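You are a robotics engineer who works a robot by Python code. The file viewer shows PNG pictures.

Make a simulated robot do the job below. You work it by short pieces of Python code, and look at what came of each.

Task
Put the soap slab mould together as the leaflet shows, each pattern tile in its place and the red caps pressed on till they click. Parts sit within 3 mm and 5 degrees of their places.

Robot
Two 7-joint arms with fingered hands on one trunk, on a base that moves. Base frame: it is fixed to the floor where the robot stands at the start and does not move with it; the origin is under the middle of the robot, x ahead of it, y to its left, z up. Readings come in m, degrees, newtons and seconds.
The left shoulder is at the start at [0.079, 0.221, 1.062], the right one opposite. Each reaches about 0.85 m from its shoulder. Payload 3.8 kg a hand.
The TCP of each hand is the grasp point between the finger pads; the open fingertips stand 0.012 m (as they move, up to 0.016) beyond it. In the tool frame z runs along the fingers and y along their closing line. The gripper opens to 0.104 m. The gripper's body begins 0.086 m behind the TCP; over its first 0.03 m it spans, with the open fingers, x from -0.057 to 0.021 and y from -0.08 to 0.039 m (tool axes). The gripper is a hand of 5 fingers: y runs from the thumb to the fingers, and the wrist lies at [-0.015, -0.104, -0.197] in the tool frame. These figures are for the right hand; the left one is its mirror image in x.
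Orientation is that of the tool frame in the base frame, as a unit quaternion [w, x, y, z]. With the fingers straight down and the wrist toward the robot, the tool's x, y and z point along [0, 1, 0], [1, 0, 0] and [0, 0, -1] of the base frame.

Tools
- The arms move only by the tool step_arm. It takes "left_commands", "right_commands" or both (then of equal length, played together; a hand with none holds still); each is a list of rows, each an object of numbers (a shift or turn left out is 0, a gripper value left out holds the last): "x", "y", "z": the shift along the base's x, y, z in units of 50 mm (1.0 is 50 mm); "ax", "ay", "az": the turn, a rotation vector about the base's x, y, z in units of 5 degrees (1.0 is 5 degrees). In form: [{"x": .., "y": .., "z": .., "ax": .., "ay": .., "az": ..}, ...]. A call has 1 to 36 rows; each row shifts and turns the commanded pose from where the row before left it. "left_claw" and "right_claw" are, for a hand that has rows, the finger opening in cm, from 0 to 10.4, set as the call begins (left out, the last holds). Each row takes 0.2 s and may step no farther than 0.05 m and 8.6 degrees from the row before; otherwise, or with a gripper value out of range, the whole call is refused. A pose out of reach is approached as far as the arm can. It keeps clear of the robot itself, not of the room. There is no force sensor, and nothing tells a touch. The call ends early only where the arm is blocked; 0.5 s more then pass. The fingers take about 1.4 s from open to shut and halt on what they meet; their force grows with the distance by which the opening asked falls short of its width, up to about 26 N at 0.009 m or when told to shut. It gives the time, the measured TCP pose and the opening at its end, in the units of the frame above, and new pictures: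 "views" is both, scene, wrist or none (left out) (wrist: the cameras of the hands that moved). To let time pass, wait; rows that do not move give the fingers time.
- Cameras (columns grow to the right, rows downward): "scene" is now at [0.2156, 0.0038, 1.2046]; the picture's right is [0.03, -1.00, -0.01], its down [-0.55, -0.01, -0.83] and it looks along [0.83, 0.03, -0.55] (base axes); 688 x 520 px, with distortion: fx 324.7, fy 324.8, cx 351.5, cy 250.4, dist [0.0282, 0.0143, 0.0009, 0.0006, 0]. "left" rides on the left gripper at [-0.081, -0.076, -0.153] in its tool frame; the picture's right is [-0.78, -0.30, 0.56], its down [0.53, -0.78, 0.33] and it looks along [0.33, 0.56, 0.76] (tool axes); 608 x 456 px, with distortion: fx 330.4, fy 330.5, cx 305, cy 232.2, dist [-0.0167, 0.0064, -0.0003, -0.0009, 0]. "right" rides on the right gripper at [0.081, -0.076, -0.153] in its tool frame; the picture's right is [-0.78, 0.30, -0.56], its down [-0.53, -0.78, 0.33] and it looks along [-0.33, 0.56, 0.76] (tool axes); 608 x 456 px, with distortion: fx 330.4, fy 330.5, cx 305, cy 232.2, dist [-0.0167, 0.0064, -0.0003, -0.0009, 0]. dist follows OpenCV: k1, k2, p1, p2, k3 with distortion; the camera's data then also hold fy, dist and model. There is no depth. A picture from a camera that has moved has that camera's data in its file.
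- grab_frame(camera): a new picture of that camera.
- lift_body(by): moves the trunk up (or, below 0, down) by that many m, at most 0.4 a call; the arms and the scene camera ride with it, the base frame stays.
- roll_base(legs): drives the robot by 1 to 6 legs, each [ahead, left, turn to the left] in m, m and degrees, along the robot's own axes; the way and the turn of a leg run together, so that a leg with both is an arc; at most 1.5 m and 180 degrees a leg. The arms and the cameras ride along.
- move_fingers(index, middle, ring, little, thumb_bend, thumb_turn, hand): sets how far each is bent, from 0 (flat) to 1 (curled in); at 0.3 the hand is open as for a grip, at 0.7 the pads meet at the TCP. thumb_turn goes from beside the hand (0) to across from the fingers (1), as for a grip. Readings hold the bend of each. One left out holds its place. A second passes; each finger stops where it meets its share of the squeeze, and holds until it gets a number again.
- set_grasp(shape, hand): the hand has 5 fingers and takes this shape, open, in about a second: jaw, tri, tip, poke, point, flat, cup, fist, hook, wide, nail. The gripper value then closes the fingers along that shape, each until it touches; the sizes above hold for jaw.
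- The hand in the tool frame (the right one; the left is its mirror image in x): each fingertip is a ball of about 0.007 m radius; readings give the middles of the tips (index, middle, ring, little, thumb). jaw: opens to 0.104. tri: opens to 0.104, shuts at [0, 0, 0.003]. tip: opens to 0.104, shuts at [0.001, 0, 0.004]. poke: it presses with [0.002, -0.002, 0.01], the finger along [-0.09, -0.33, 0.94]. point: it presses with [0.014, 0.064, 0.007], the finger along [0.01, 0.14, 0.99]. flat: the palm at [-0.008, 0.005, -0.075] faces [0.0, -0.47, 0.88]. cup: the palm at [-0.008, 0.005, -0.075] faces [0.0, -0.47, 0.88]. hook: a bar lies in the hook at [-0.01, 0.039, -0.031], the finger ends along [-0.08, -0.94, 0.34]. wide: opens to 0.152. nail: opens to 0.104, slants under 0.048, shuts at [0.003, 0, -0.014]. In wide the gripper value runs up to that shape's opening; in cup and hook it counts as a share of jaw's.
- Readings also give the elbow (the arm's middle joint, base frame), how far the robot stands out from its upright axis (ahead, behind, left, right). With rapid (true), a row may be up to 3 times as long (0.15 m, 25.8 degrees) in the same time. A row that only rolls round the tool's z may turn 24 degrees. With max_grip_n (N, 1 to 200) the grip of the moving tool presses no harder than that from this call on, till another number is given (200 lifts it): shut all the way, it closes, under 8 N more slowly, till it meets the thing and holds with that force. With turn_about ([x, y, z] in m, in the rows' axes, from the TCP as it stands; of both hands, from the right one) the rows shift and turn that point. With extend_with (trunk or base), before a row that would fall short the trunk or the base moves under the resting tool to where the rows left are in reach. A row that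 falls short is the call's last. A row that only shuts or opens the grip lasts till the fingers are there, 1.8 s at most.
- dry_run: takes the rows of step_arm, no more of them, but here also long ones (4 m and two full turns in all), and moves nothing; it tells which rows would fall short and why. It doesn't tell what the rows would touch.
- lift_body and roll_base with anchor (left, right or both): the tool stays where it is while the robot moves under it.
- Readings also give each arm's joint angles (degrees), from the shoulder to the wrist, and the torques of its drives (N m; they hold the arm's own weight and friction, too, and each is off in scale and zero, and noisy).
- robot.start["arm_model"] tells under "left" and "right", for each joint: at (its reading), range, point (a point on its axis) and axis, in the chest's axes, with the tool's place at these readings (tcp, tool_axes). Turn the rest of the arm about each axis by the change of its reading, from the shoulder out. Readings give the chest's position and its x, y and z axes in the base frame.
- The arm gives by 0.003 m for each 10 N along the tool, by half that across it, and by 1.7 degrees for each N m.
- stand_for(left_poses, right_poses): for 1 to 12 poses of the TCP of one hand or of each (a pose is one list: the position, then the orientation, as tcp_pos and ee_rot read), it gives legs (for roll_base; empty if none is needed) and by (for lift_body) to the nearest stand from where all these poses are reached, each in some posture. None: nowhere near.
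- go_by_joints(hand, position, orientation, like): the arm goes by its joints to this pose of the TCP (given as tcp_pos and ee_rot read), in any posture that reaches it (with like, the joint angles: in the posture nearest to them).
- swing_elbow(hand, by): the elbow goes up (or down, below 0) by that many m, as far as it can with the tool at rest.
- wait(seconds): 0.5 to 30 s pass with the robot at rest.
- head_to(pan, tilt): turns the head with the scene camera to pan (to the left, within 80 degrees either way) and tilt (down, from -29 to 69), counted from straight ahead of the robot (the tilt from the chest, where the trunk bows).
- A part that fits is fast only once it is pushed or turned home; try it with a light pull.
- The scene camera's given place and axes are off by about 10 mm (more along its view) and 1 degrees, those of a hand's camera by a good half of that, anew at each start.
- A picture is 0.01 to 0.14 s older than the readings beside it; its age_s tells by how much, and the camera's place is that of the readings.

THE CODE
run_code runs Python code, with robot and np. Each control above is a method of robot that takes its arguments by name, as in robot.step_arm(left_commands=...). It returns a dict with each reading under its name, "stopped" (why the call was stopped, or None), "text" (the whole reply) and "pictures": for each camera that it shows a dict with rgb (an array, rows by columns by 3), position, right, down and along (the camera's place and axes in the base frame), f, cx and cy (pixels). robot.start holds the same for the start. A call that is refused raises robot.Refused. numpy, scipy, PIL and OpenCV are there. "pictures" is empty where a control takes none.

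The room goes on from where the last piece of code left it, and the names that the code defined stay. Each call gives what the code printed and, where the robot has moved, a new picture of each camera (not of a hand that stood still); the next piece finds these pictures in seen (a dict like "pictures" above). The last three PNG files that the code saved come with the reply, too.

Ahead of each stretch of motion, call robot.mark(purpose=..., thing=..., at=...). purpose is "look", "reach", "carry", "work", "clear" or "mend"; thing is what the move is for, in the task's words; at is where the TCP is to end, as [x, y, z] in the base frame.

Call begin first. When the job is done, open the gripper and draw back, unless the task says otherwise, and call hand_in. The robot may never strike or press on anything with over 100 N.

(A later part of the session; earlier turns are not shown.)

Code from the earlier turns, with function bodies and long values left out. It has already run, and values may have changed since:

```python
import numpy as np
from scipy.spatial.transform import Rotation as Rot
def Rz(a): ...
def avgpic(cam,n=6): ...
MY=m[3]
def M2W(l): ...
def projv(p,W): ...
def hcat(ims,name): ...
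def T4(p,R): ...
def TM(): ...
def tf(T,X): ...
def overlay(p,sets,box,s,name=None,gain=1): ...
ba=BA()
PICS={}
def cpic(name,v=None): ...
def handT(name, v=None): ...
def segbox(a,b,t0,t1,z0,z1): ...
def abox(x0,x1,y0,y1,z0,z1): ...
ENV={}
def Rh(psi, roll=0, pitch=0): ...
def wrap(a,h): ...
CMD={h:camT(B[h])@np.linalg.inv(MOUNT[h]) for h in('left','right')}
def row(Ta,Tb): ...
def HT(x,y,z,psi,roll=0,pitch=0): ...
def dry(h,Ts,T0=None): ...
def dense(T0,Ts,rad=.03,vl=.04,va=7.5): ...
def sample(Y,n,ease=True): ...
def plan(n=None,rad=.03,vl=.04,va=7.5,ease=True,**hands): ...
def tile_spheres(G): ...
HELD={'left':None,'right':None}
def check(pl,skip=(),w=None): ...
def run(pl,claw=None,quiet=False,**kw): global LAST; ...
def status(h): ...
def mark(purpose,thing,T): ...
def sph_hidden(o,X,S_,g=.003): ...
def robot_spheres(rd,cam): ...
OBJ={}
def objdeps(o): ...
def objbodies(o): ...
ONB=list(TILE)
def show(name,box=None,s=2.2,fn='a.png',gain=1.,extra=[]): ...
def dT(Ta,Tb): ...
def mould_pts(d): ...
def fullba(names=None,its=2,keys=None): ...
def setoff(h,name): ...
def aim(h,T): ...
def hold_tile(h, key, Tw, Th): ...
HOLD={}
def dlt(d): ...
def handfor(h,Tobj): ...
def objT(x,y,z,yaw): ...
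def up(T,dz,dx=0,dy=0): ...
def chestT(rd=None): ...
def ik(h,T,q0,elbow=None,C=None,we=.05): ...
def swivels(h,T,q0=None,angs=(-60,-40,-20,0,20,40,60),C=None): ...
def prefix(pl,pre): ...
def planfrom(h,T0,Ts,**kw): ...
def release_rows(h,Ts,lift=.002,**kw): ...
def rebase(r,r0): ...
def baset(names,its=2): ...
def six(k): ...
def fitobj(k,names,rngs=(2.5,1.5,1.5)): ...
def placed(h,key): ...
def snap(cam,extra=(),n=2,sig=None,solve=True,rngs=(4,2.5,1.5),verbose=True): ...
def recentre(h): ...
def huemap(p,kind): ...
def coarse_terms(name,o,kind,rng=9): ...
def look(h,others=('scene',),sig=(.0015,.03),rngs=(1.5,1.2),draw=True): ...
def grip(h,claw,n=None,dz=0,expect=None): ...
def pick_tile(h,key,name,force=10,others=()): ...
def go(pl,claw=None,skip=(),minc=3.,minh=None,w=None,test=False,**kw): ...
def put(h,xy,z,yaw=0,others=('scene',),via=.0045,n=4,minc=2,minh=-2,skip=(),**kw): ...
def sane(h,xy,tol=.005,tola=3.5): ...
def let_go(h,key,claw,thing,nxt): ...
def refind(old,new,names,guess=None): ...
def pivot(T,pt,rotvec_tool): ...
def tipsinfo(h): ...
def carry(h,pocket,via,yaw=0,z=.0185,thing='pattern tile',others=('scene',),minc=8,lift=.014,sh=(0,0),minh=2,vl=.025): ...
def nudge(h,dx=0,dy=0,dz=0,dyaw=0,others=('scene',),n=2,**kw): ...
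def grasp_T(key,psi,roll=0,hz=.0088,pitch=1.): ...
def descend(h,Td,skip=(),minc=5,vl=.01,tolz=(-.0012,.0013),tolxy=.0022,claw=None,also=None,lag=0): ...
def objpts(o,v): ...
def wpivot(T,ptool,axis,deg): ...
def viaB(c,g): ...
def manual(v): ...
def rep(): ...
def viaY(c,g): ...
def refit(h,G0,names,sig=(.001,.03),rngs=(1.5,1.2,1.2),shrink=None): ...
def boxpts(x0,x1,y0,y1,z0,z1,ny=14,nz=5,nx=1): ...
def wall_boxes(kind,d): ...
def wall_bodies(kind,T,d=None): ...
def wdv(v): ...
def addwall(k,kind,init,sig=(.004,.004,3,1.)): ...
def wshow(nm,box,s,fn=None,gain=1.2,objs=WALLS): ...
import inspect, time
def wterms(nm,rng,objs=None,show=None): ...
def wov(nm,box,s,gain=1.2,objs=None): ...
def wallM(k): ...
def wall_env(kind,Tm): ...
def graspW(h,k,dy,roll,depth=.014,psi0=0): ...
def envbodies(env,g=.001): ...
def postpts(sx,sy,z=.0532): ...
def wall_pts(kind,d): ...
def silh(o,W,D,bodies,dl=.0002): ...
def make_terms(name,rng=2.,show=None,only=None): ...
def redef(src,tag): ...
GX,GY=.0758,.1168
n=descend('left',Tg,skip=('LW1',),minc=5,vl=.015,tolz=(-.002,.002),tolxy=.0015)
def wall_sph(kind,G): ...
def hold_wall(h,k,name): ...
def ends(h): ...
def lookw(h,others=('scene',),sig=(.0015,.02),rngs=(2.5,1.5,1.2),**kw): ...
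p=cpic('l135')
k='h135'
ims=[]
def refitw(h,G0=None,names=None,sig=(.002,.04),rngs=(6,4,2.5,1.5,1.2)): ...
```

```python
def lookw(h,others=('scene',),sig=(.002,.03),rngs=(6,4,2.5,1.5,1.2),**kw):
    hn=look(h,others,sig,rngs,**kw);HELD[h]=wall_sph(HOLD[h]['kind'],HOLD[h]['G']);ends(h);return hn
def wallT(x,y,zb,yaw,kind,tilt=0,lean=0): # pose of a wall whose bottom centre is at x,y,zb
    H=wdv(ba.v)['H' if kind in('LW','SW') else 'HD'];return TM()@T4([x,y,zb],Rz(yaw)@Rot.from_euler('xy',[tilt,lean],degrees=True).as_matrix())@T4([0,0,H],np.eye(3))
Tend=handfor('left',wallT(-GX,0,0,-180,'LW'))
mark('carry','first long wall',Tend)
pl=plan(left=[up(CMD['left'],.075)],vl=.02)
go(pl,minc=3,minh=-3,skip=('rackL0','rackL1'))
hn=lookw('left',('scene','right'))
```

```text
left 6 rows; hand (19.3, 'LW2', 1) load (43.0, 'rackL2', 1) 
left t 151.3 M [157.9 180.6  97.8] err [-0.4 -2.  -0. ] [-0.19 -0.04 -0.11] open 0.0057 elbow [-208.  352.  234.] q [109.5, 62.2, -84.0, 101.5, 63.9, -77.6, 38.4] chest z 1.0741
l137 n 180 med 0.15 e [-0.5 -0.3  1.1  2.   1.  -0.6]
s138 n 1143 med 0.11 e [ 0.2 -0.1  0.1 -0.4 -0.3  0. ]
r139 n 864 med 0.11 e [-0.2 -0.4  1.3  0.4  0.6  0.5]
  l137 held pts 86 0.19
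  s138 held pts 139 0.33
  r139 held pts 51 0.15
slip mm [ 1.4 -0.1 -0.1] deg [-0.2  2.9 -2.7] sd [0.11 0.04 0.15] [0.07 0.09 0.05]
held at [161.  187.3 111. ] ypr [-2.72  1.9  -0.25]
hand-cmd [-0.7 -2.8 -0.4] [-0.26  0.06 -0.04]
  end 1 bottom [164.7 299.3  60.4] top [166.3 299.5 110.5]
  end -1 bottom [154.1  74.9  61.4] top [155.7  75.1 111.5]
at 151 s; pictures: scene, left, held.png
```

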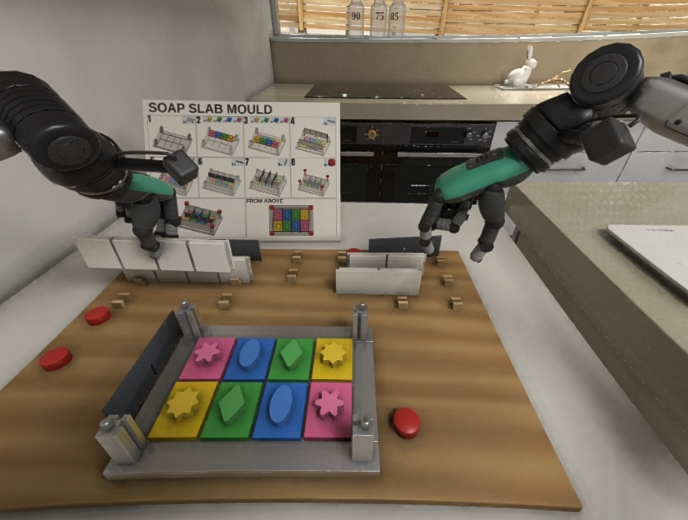

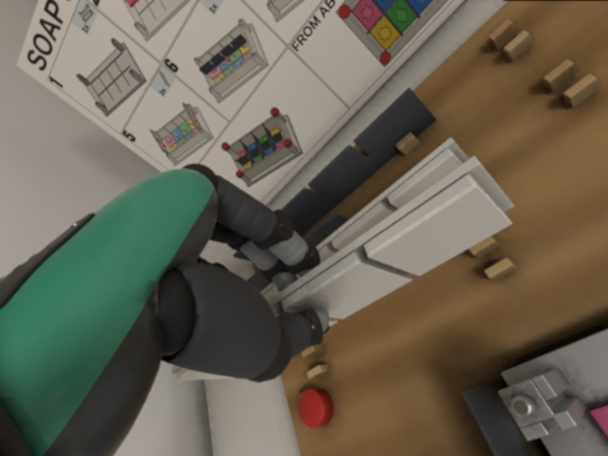

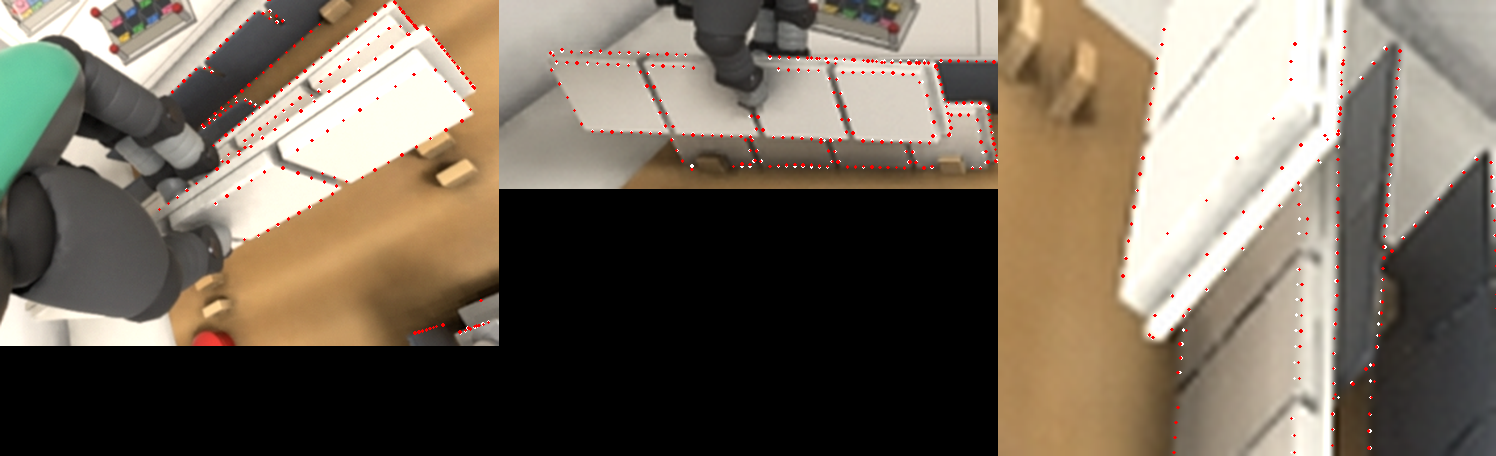

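```python
redef(inspect.getsource(look).replace("1.8 if nm[0]=='l' else 1.3","1.35 if nm[0]=='l' else 1.0"),'look')
redef(inspect.getsource(refit).replace("None,1.5,","None,1.35 if nm[0]=='l' else 1.0,"),'refit')
h='left';Tm=HOLD[h]['Tm'];c0=Tm[:3,3];y0=-2.7
W_=[]
for f in np.linspace(0,1,9)[1:]:
    g=f*f*(3-2*f)*.5+f*.5
    W_.append(aim(h,handfor(h,wallT(c0[0]+(-GX-c0[0])*g,c0[1]*(1-g),.080 if f<1 else .076,y0+(-180-y0)*f,'LW'))))
W_.append(aim(h,handfor(h,wallT(-GX,0,.0605,-180,'LW'))))
pl=plan(left=W_,rad=.02,va=7.0)
go(pl,minc=8,minh=2.5,test=True)
for i in (0,3,6,10,15,20,25,len(pl[h])-1): print(i,(tf(np.linalg.inv(TM())@pl[h][i]@HOLD[h]['G'],[0,0,-.05])*1000).round())
```

```text
left 28 rows; hand (41.1, 'pinFL', 10) load (1.0, 'pinNL', 28) 
0 [157. 187.  65.]
3 [139. 173.  81.]
6 [113. 152.  81.]
10 [ 72. 119.  80.]
15 [16. 75. 80.]
20 [-35.  35.  80.]
25 [-71.   6.  77.]
27 [-75.   3.  61.]
at 151 s; pictures: scene
```

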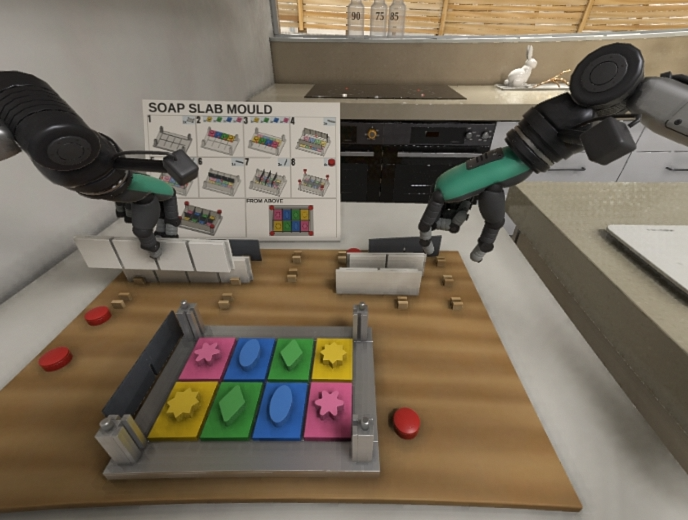

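```python
W_[-1]=aim(h,handfor(h,wallT(-GX,0,.070,-180,'LW')));del W_[-2]
pl=plan(left=W_,rad=.02,va=7.0)
go(pl,minc=8,minh=5)
hn=lookw('left',('scene','right'))
```

```text
left 27 rows; hand (41.1, 'pinFL', 9) load (7.9, 'pinNL', 27) 
left t 157.2 M [-73.4   8.7 106.2] err [-0.7 -1.7 -0.6] [ 0.09 -0.03 -0.37] open 0.0056 elbow [-147.  293.  216.] q [102.5, 45.7, -74.3, 104.5, 134.0, -110.4, -107.4] chest z 1.0721
l140 n 368 med 0.22 e [-0.2 -1.1  0.5 -0.6  0.4 -3.5]
s141 n 611 med 0.14 e [ 0.2 -0.5  0.1 -1.3 -0.5 -0.1]
r142 n 898 med 0.13 e [-0.3 -0.5  1.3  0.3  1.   0.4]
  l140 held pts 79 0.22
  s141 held pts 72 0.15
  r142 held pts 16 0.16
slip mm [-0.4 -0.   0. ] deg [-0.1 -0.4  1.5] sd [0.11 0.04 0.14] [0.06 0.1  0.03]
held at [-74.1   1.2 120.4] ypr [-178.57   -0.37   -0.53]
hand-cmd [ 0.7 -1.6 -0.1] [ 0.21  0.04 -0.14]
  end 1 bottom [ -71.6 -110.6   69.3] top [ -71.3 -111.1  119.4]
  end -1 bottom [-77.2 113.9  71.4] top [-76.9 113.4 121.4]
at 157 s; pictures: scene, left, held.png
```

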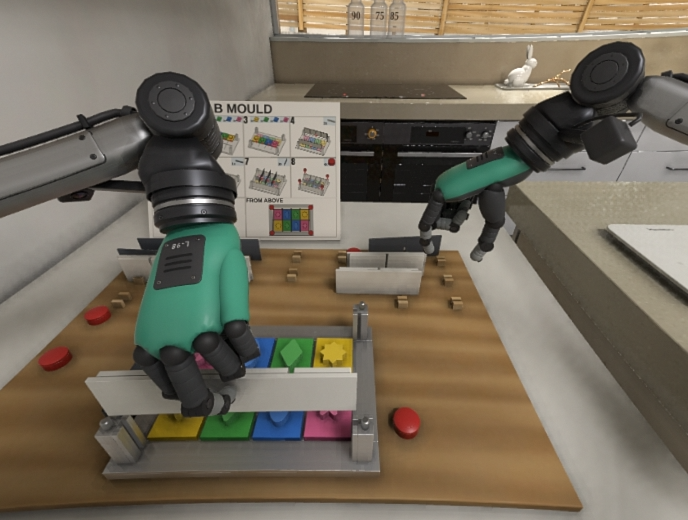

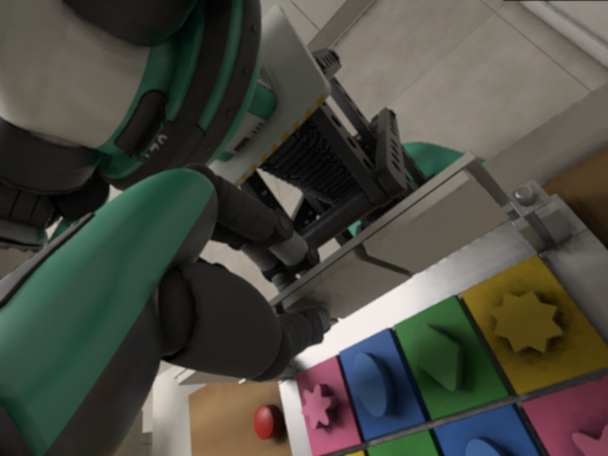

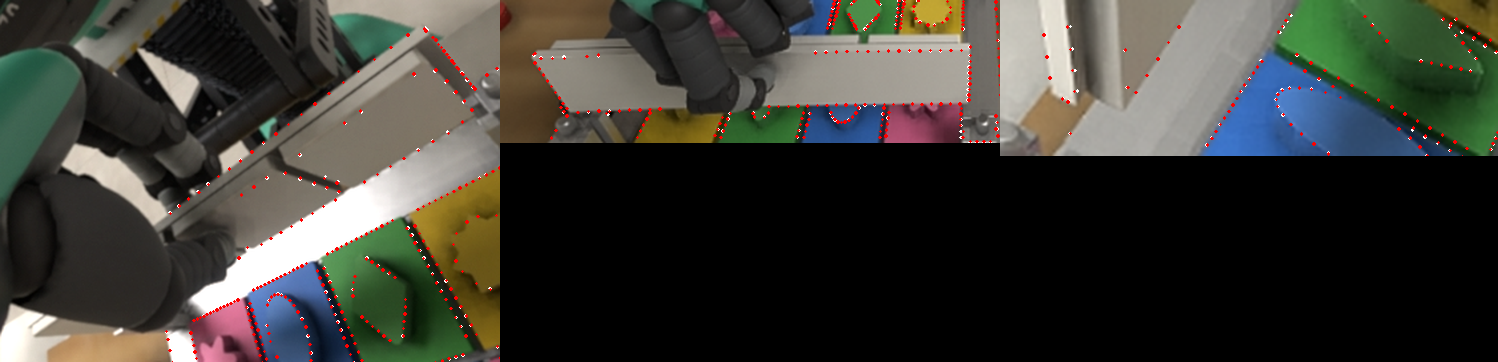

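```python
def putw(h,x,y,zb,yaw,tilt=0,others=('scene','right'),via=None,n=4,minc=3,minh=-9,skip=(),lean=0,see=True,**kw):
    Tg=aim(h,handfor(h,wallT(x,y,zb,yaw,HOLD[h]['kind'],tilt,lean)))
    pl=plan(n=n,rad=0,vl=.004,ease=False,**{h:([up(Tg,via)] if via else [])+[Tg]})
    go(pl,minc=minc,minh=minh,skip=skip)
    if see: return lookw(h,others,**kw)
hn=putw('left',-GX,0,.057,-180,via=.005,n=4)
```

```text
left 4 rows; hand (93.8, 'postNL2', 4) load (2.3, 'pinNL', 2) 
left t 158.3 M [-72.7   7.5  93.2] err [ 1.4 -1.5 -0.2] [-0.02 -0.12  0.05] open 0.0057 elbow [-144.  296.  212.] q [101.0, 46.0, -74.5, 105.3, 132.3, -109.8, -109.3] chest z 1.0721
l143 n 361 med 0.24 e [ 0.5 -0.6  0.2  0.7  1.3 -3.3]
s144 n 608 med 0.14 e [ 0.3 -0.3  0.1 -1.1 -0.6  0.1]
r145 n 897 med 0.13 e [-0.3 -0.4  1.2  0.2  1.   0.5]
  l143 held pts 79 0.24
  s144 held pts 73 0.15
  r145 held pts 24 0.15
slip mm [-0.1  0.3  0.2] deg [-0.2 -0.1 -0. ] sd [0.1  0.04 0.14] [0.06 0.09 0.03]
held at [-74.3   0.6 108.2] ypr [-179.72    0.01   -0.24]
hand-cmd [ 2.  -0.6  0.9] [ 0.3  -0.05  0.16]
  end 1 bottom [ -73.8 -111.5   57.7] top [ -73.8 -111.7  107.7]
  end -1 bottom [-74.9 113.1  58.6] top [-74.9 112.9 108.7]
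at 158 s; pictures: scene, left, held.png
```

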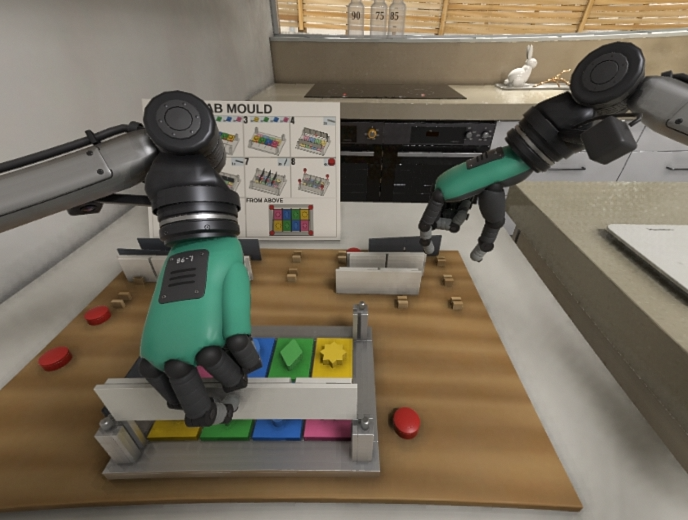

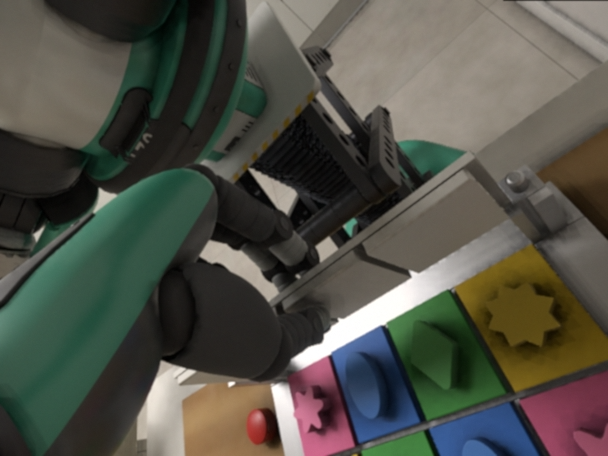

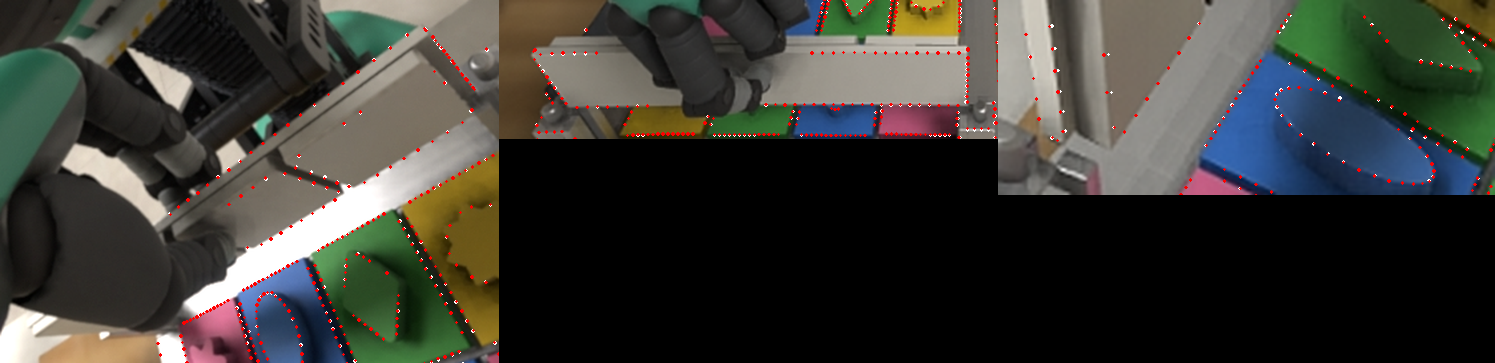

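```python
def postpts(sx,sy,z=.0532):
    L=[[(72.5,113.5),(87.5,113.5),(87.5,128.5),(72.5,128.5)],[(67.5,108.5),(73.1,108.5),(73.1,114.1),(67.5,114.1)],[(78.5,108.5),(87.5,108.5),(87.5,113.5),(78.5,113.5)],[(67.5,119.5),(72.5,119.5),(72.5,128.5),(67.5,128.5)]]
    return np.array([[sx*a[0]/1e3,sy*a[1]/1e3,z] for q in L for a in q])
def pview(nm,sx,sy,h=None,r=.022,px=440,gain=None,z=.0532):
    p=cpic(nm);c=M2W([sx*.077,sy*.117,z]);uv=projv(p,c);R=r*330/np.linalg.norm(c-p['position'])
    R=max(R,8);box=[int(uv[0]-R),int(uv[1]-R),int(uv[0]-R)+int(2*R),int(uv[1]-R)+int(2*R)];s=px/int(2*R)
    sets=[(projv(p,tf(TM(),postpts(sx,sy))),'cyan')]
    if h:
        T=TM()@HOLD[h]['Tm'];x0,x1,y0,y1,z0,z1=wall_boxes(HOLD[h]['kind'],wdv(ba.v))[0]
        sets.append((projv(p,tf(T,np.array([[x,y,z] for x in(x0,x1) for y in(y0,y1) for z in(z0,z0+.01,z0+.02,z1)]))),'red'))
    return overlay(p,sets,box,s,None,gain or (1.6 if nm[0]=='l' else 1.15))
hcat([pview('l143',-1,1,'left'),pview('r145',-1,-1,'left'),pview('s144',-1,1,'left'),pview('s144',-1,-1,'left')],'a.png')
```

```text
at 158 s; pictures: a.png
```

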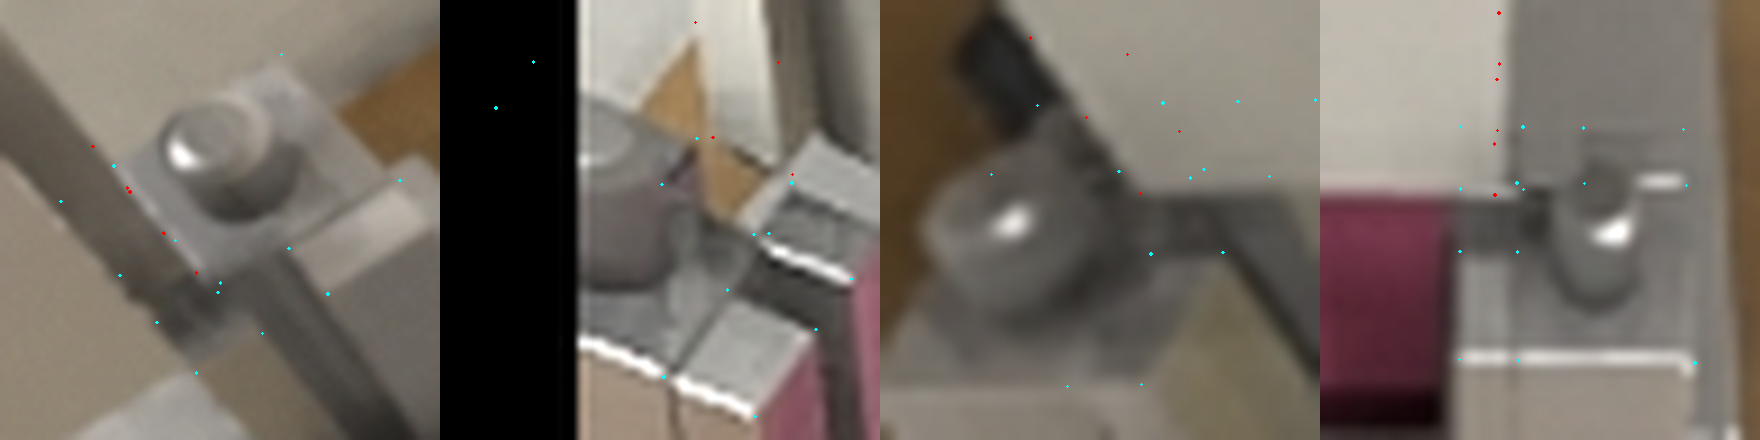

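```python
hn=putw('left',-GX,.0003,.0545,-180,n=3)
ns=HOLD['left']['names'];hcat([pview(ns[0],-1,1,'left'),pview(ns[2],-1,-1,'left'),pview(ns[1],-1,1,'left'),pview(ns[1],-1,-1,'left')],'a.png')
```

```text
left 3 rows; hand (92.8, 'postNL2', 3) load (-0.1, 'postNL2', 3) 
left t 159.2 M [-75.7   5.5  89.7] err [-0.2 -3.2 -0.1] [-0.2  -0.13 -0.17] open 0.0057 elbow [-149.  294.  211.] q [100.4, 46.2, -74.3, 106.0, 132.0, -109.3, -109.8] chest z 1.0721
l146 n 345 med 0.21 e [ 0.6 -0.9 -0.4  1.4  0.6 -3.2]
s147 n 613 med 0.13 e [ 0.4 -0.2  0.2 -0.8 -0.9  0.5]
r148 n 895 med 0.13 e [-0.3 -0.4  1.3  0.3  1.   0.4]
  l146 held pts 79 0.27
  s147 held pts 73 0.17
  r148 held pts 21 0.19
slip mm [-0.1 -0.   0. ] deg [-0.1 -0.   0. ] sd [0.1  0.04 0.14] [0.06 0.09 0.03]
held at [-76.8  -0.6 104.6] ypr [179.79  -0.03   0.19]
hand-cmd [ 0.8 -1.7  0.8] [-0.   -0.06 -0.09]
  end 1 bottom [ -77.3 -113.1   54.8] top [ -77.3 -112.9  104.9]
  end -1 bottom [-76.5 111.5  54.1] top [-76.4 111.7 104.2]
at 159 s; pictures: scene, left, held.png, a.png
```

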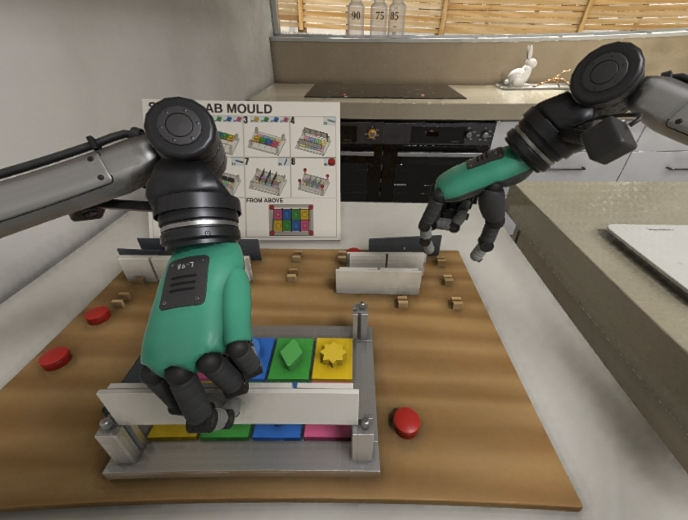

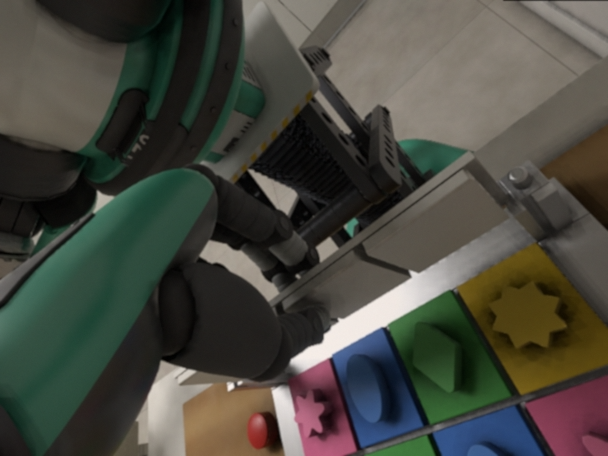

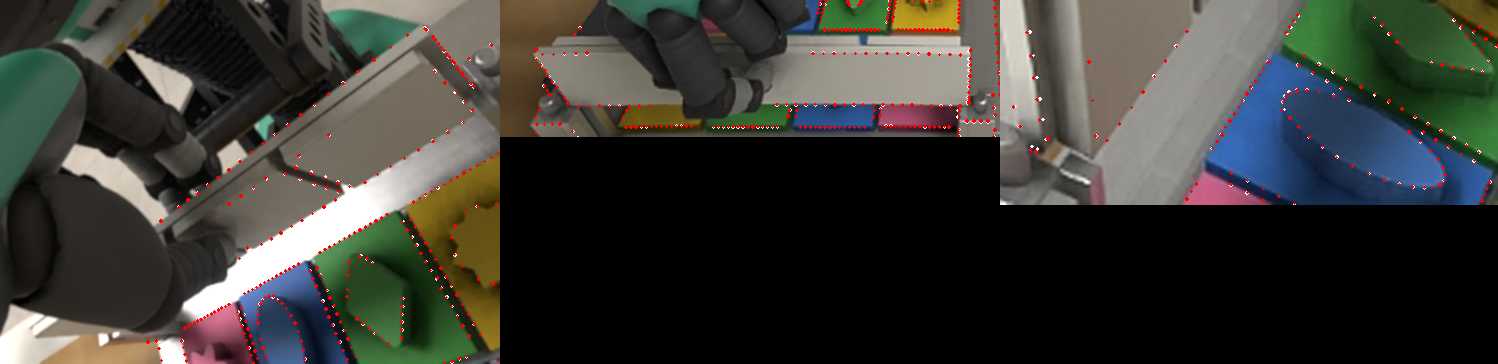

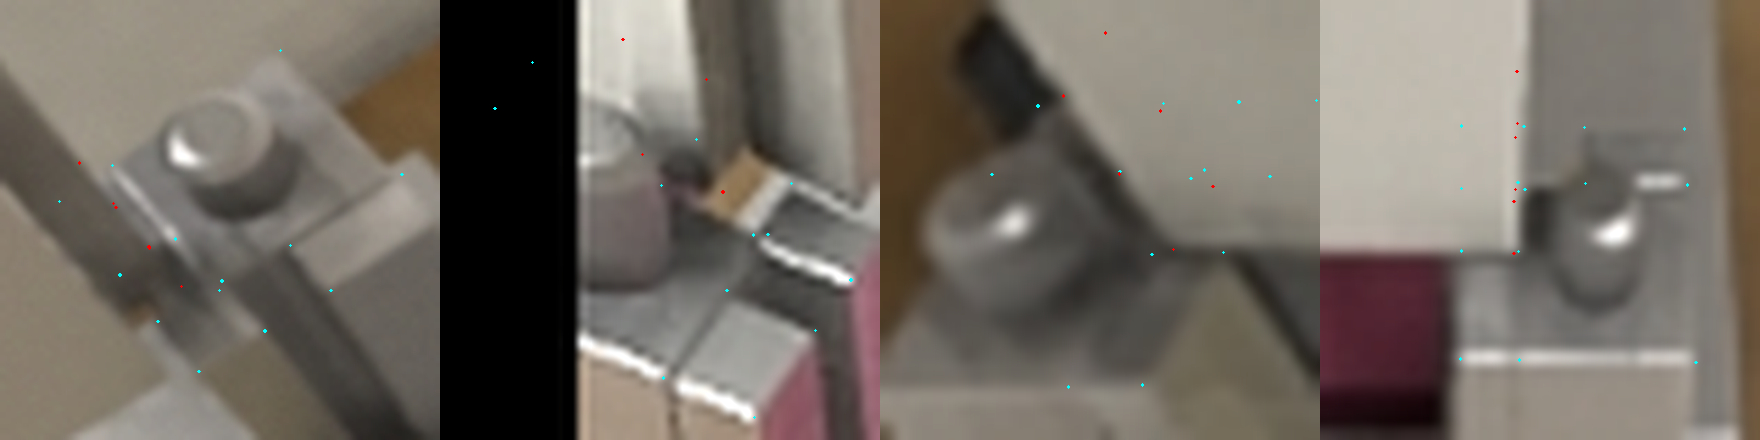

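```python
def steps(h,L,others=('scene','right'),see=True,**kw):
    T=CMD[h].copy();Ts=[];d=wdv(ba.v);H=d['H' if HOLD[h]['kind'] in('LW','SW') else 'HD'] if HOLD[h]['kind']!='CAP' else 0
    for s in L:
        dx,dy,dz,dyaw,rx,ry=list(s)+[0]*(6-len(s));c=tf(T@HOLD[h]['G'],[0,0,-H]);Rm=Rz(MY)@Rot.from_rotvec([rx,ry,dyaw],degrees=True).as_matrix()@Rz(-MY)
        T=up(T4(c,np.eye(3))@T4([0,0,0],Rm)@T4(-c,np.eye(3))@T,dz/1e3,dx/1e3,dy/1e3);Ts.append(T)
    run({h:Ts})
    if see: return lookw(h,others,**kw)
hn=steps('left',[(.9,.9,-.8,.15),(.3,.1,-1.2),(.2,0,-1.2),(0,0,-.8)])
ns=HOLD['left']['names'];hcat([pview(ns[0],-1,1,'left'),pview(ns[2],-1,-1,'left'),pview(ns[1],-1,1,'left'),pview(ns[1],-1,-1,'left')],'a.png')
```

```text
left t 160.2 M [-73.4   7.9  85.7] err [ 0.7 -1.8 -0.1] [-0.2  -0.13 -0.32] open 0.0057 elbow [-146.  296.  205.] q [99.9, 46.4, -74.4, 106.0, 131.4, -109.3, -110.3] chest z 1.0721
l149 n 341 med 0.24 e [ 0.6 -1.2 -0.6  1.2  0.5 -3.9]
s150 n 624 med 0.13 e [ 0.5 -0.2  0.2 -0.8 -1.1  0.6]
r151 n 896 med 0.13 e [-0.3 -0.4  1.3  0.3  1.   0.4]
  l149 held pts 72 0.33
  s150 held pts 72 0.12
  r151 held pts 26 0.22
slip mm [0.  0.1 0. ] deg [-0.   0.1  0.1] sd [0.1  0.04 0.14] [0.06 0.09 0.03]
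held at [-75.7   0.7 100.8] ypr [179.9    0.04   0.11]
hand-cmd [ 0.6 -1.2  1. ] [ 0.03 -0.02 -0.25]
  end 1 bottom [ -75.9 -111.7   50.9] top [ -75.9 -111.6  101. ]
  end -1 bottom [-75.5 113.   50.5] top [-75.5 113.1 100.5]
at 160 s; pictures: scene, left, held.png, a.png
```

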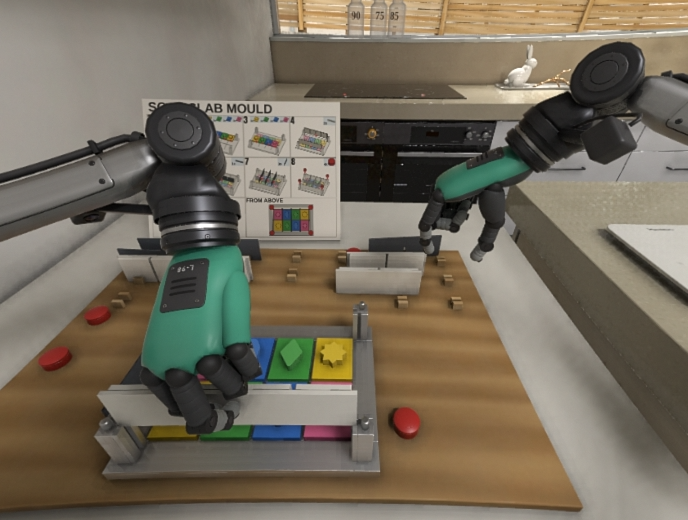

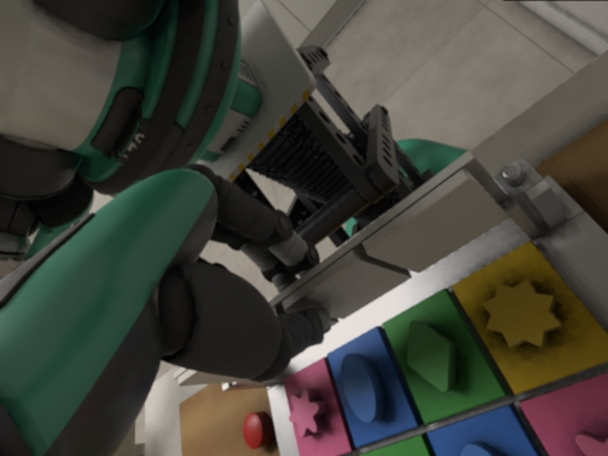

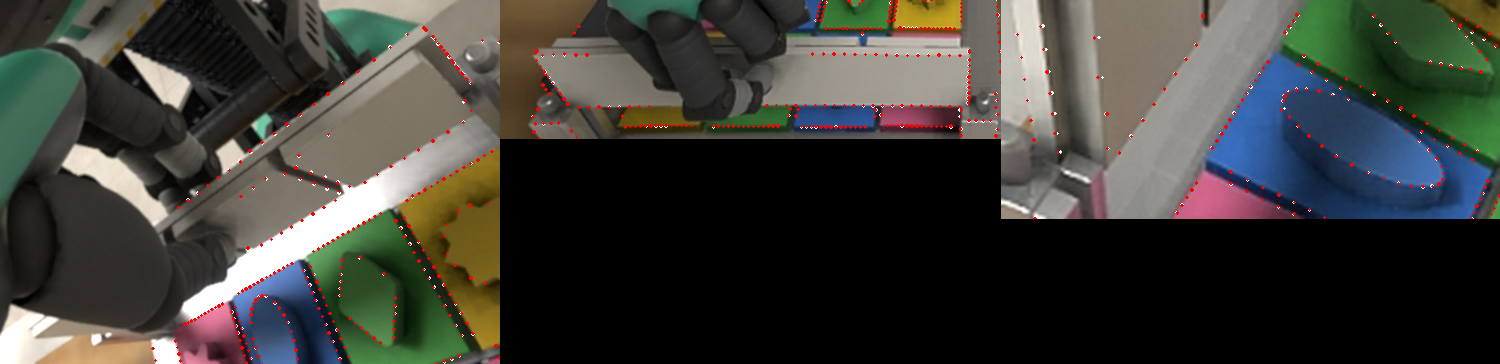

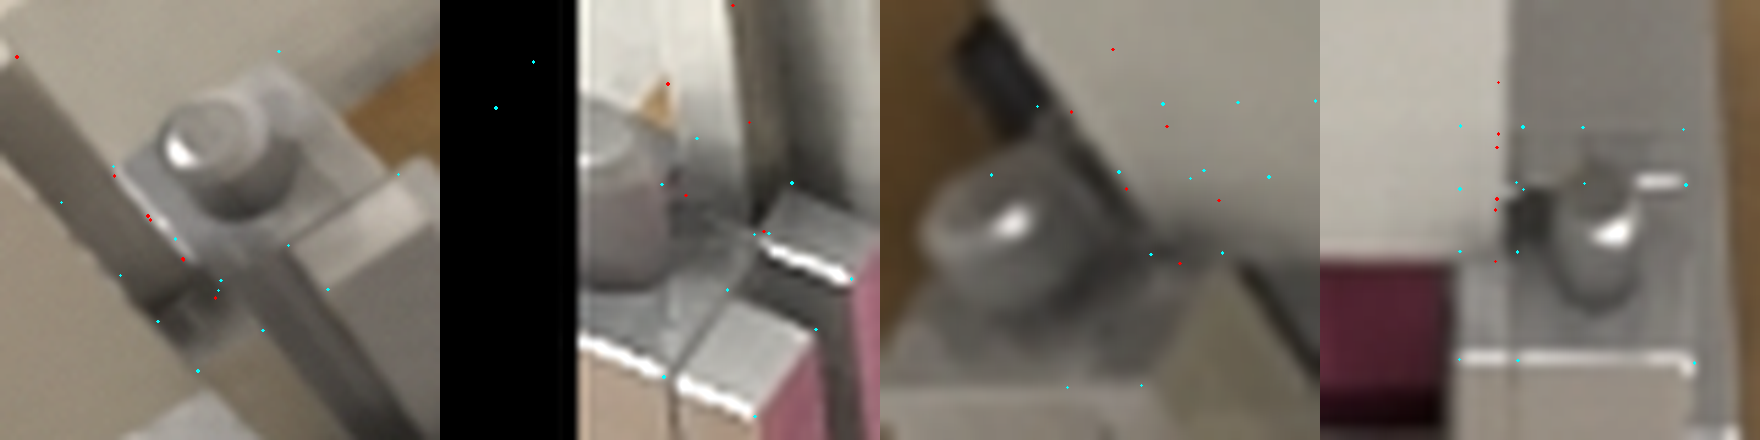

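```python
hn=steps('left',[(0,-.2,-3),(0,-.2,-6),(0,0,-8),(0,0,-8),(0,0,-8),(0,0,-5),(0,0,-3)])
```

```text
left t 161.9 M [-75.3   6.9  43.9] err [-1.2 -2.4 -0.9] [-0.2  -0.13 -0.32] open 0.0056 elbow [-152.  299.  193.] q [97.2, 47.4, -77.7, 107.5, 127.3, -105.6, -113.4] chest z 1.0706
l152 n 256 med 0.28 e [-0.6 -0.3  0.4 -0.3  1.  -3.3]
s153 n 619 med 0.11 e [ 0.2 -0.3 -0.  -0.6 -0.4  0.1]
r154 n 879 med 0.13 e [-0.4 -0.5  1.2  0.4  1.1  0.4]
  l152 held pts 61 0.25
  s153 held pts 40 0.23
  r154 held pts 51 0.47
slip mm [ 0.3 -0.3 -1.4] deg [-0.2  2.   0.2] sd [0.09 0.06 0.13] [0.07 0.11 0.04]
held at [-77.3  -0.1  56.6] ypr [-179.88    2.2     0.  ]
hand-cmd [-0.6 -2.  -0.7] [-0.06 -0.18 -0.24]
  end 1 bottom [ -75.2 -112.4    6.6] top [ -77.1 -112.4   56.6]
  end -1 bottom [-75.6 112.2   6.6] top [-77.5 112.2  56.6]
at 162 s; pictures: scene, left, held.png
```

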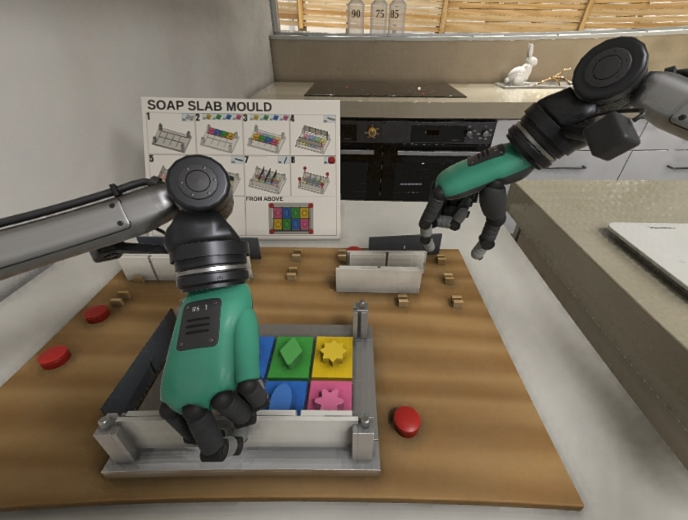

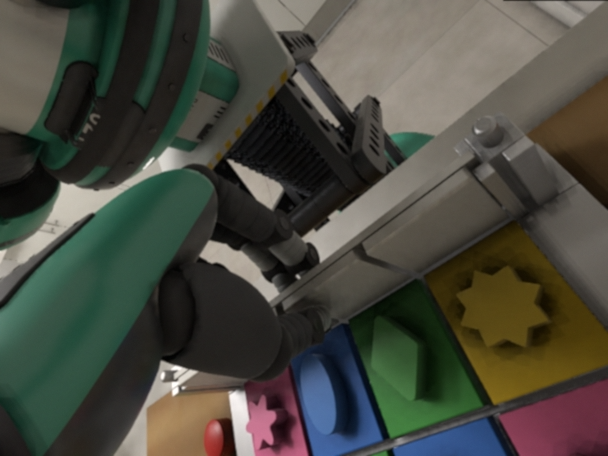

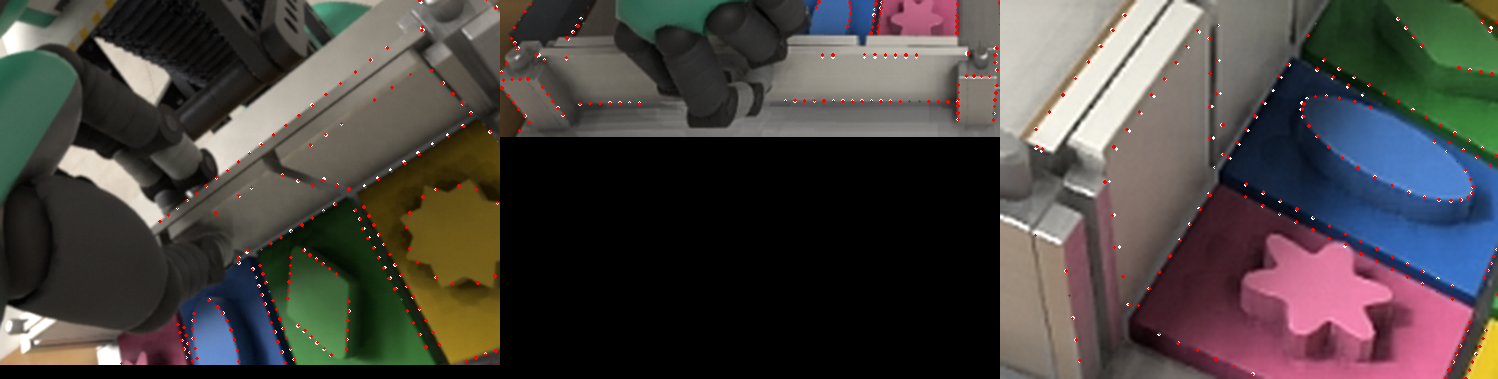

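```python
G_=handT('l149');refitw('left',G0=np.linalg.inv(G_)@OBJ['h149']['T'](ba.v),sig=(.0007,.01),rngs=(2,1.5,1.2))
hn=steps('left',[(.6,.3,-3),(.2,0,-3),(0,0,-2),(0,0,-1)],sig=(.001,.015),rngs=(2.5,1.5,1.2))
```

```text
[(59, np.float64(0.43)), (52, np.float64(0.24)), (52, np.float64(0.46))]
slip mm [-0.5  0.2  0.2] deg [-0.2 -0.1  0. ] held at [-76.5  -0.6  58.2] ypr [-180.      0.12   -0.03]
hand-cmd [-0.6 -2.1 -0.7] [-0.03 -0.25 -0.19]
  end 1 bottom [ -76.4 -112.9    8.1] top [ -76.5 -113.    58.1]
  end -1 bottom [-76.4 111.7   8.2] top [-76.5 111.7  58.3]
left t 163.2 M [-73.6   7.3  37.2] err [-0.3 -2.3  1.4] [-0.2  -0.13 -0.32] open 0.0057 elbow [-154.  301.  190.] q [96.5, 47.5, -77.9, 107.2, 126.5, -105.4, -114.1] chest z 1.0707
l155 n 238 med 0.23 e [ 0.9  0.1  0.4 -0.8  2.6 -0.7]
s156 n 628 med 0.13 e [ 0.4 -0.  -0.1 -0.3 -0.8  0.4]
r157 n 863 med 0.14 e [-0.4 -0.4  1.2  0.5  1.1  0.3]
  l155 held pts 32 0.21
  s156 held pts 45 0.15
  r157 held pts 32 0.32
slip mm [0.  0.2 0.6] deg [ 0.1  0.2 -0. ] sd [0.08 0.09 0.14] [0.07 0.16 0.04]
held at [-75.6   0.6  52.6] ypr [179.84   0.33   0.1 ]
hand-cmd [-0.4 -0.9  2.1] [-0.09 -0.26 -0.35]
  end 1 bottom [ -75.6 -111.8    2.8] top [ -75.9 -111.7   52.8]
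  end -1 bottom [-74.9 112.8   2.4] top [-75.2 112.9  52.4]
at 163 s; pictures: scene, left, held.png
```

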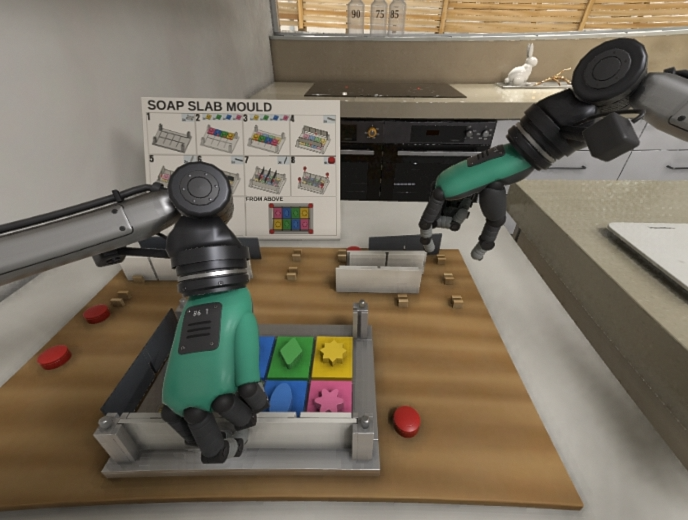

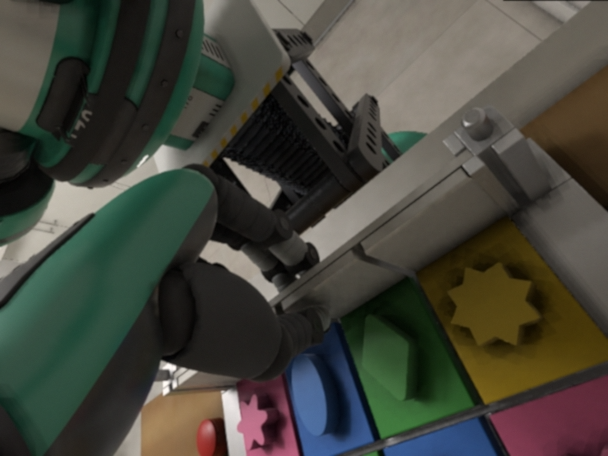

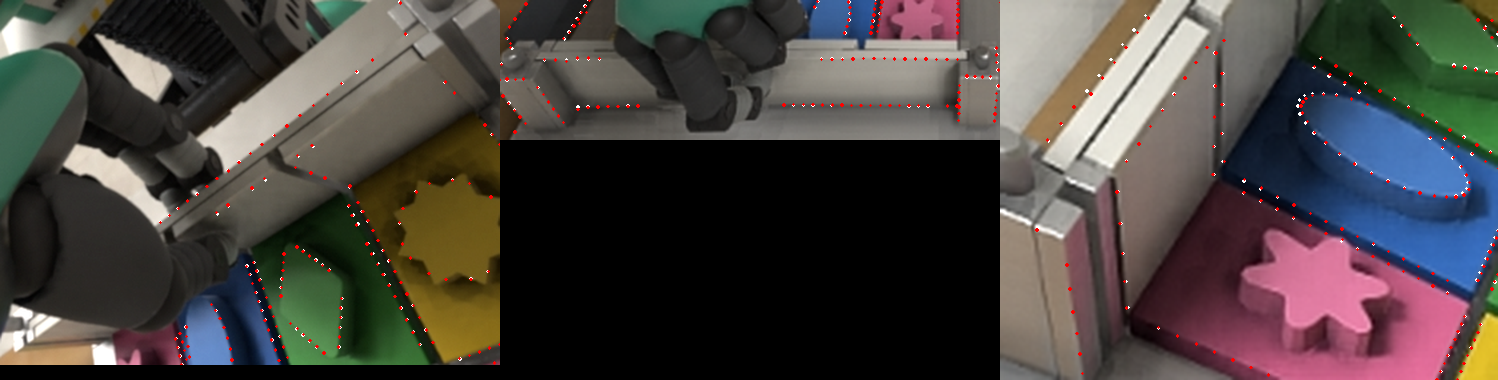

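```python
ns=HOLD['left']['names'];print(ns)
pr=avgpic('right',6);ps_=avgpic('scene',6)
a=overlay(ps_,[],(90,400,200,480),8,None,1.3);b=overlay(ps_,[],(290,400,390,480),8,None,1.3);hcat([a,b],'a.png')
a=overlay(PICS['r154']['p'],[],(0,0,150,140),6,None,1.3);b=overlay(pr,[],(0,0,150,140),6,None,1.3);hcat([a,b],'b.png')
pl_=avgpic('left',6);overlay(pl_,[],(330,90,608,320),5,'c.png',1.9)
```

```text
['l155', 's156', 'r157']
at 163 s; pictures: a.png, b.png, c.png
```

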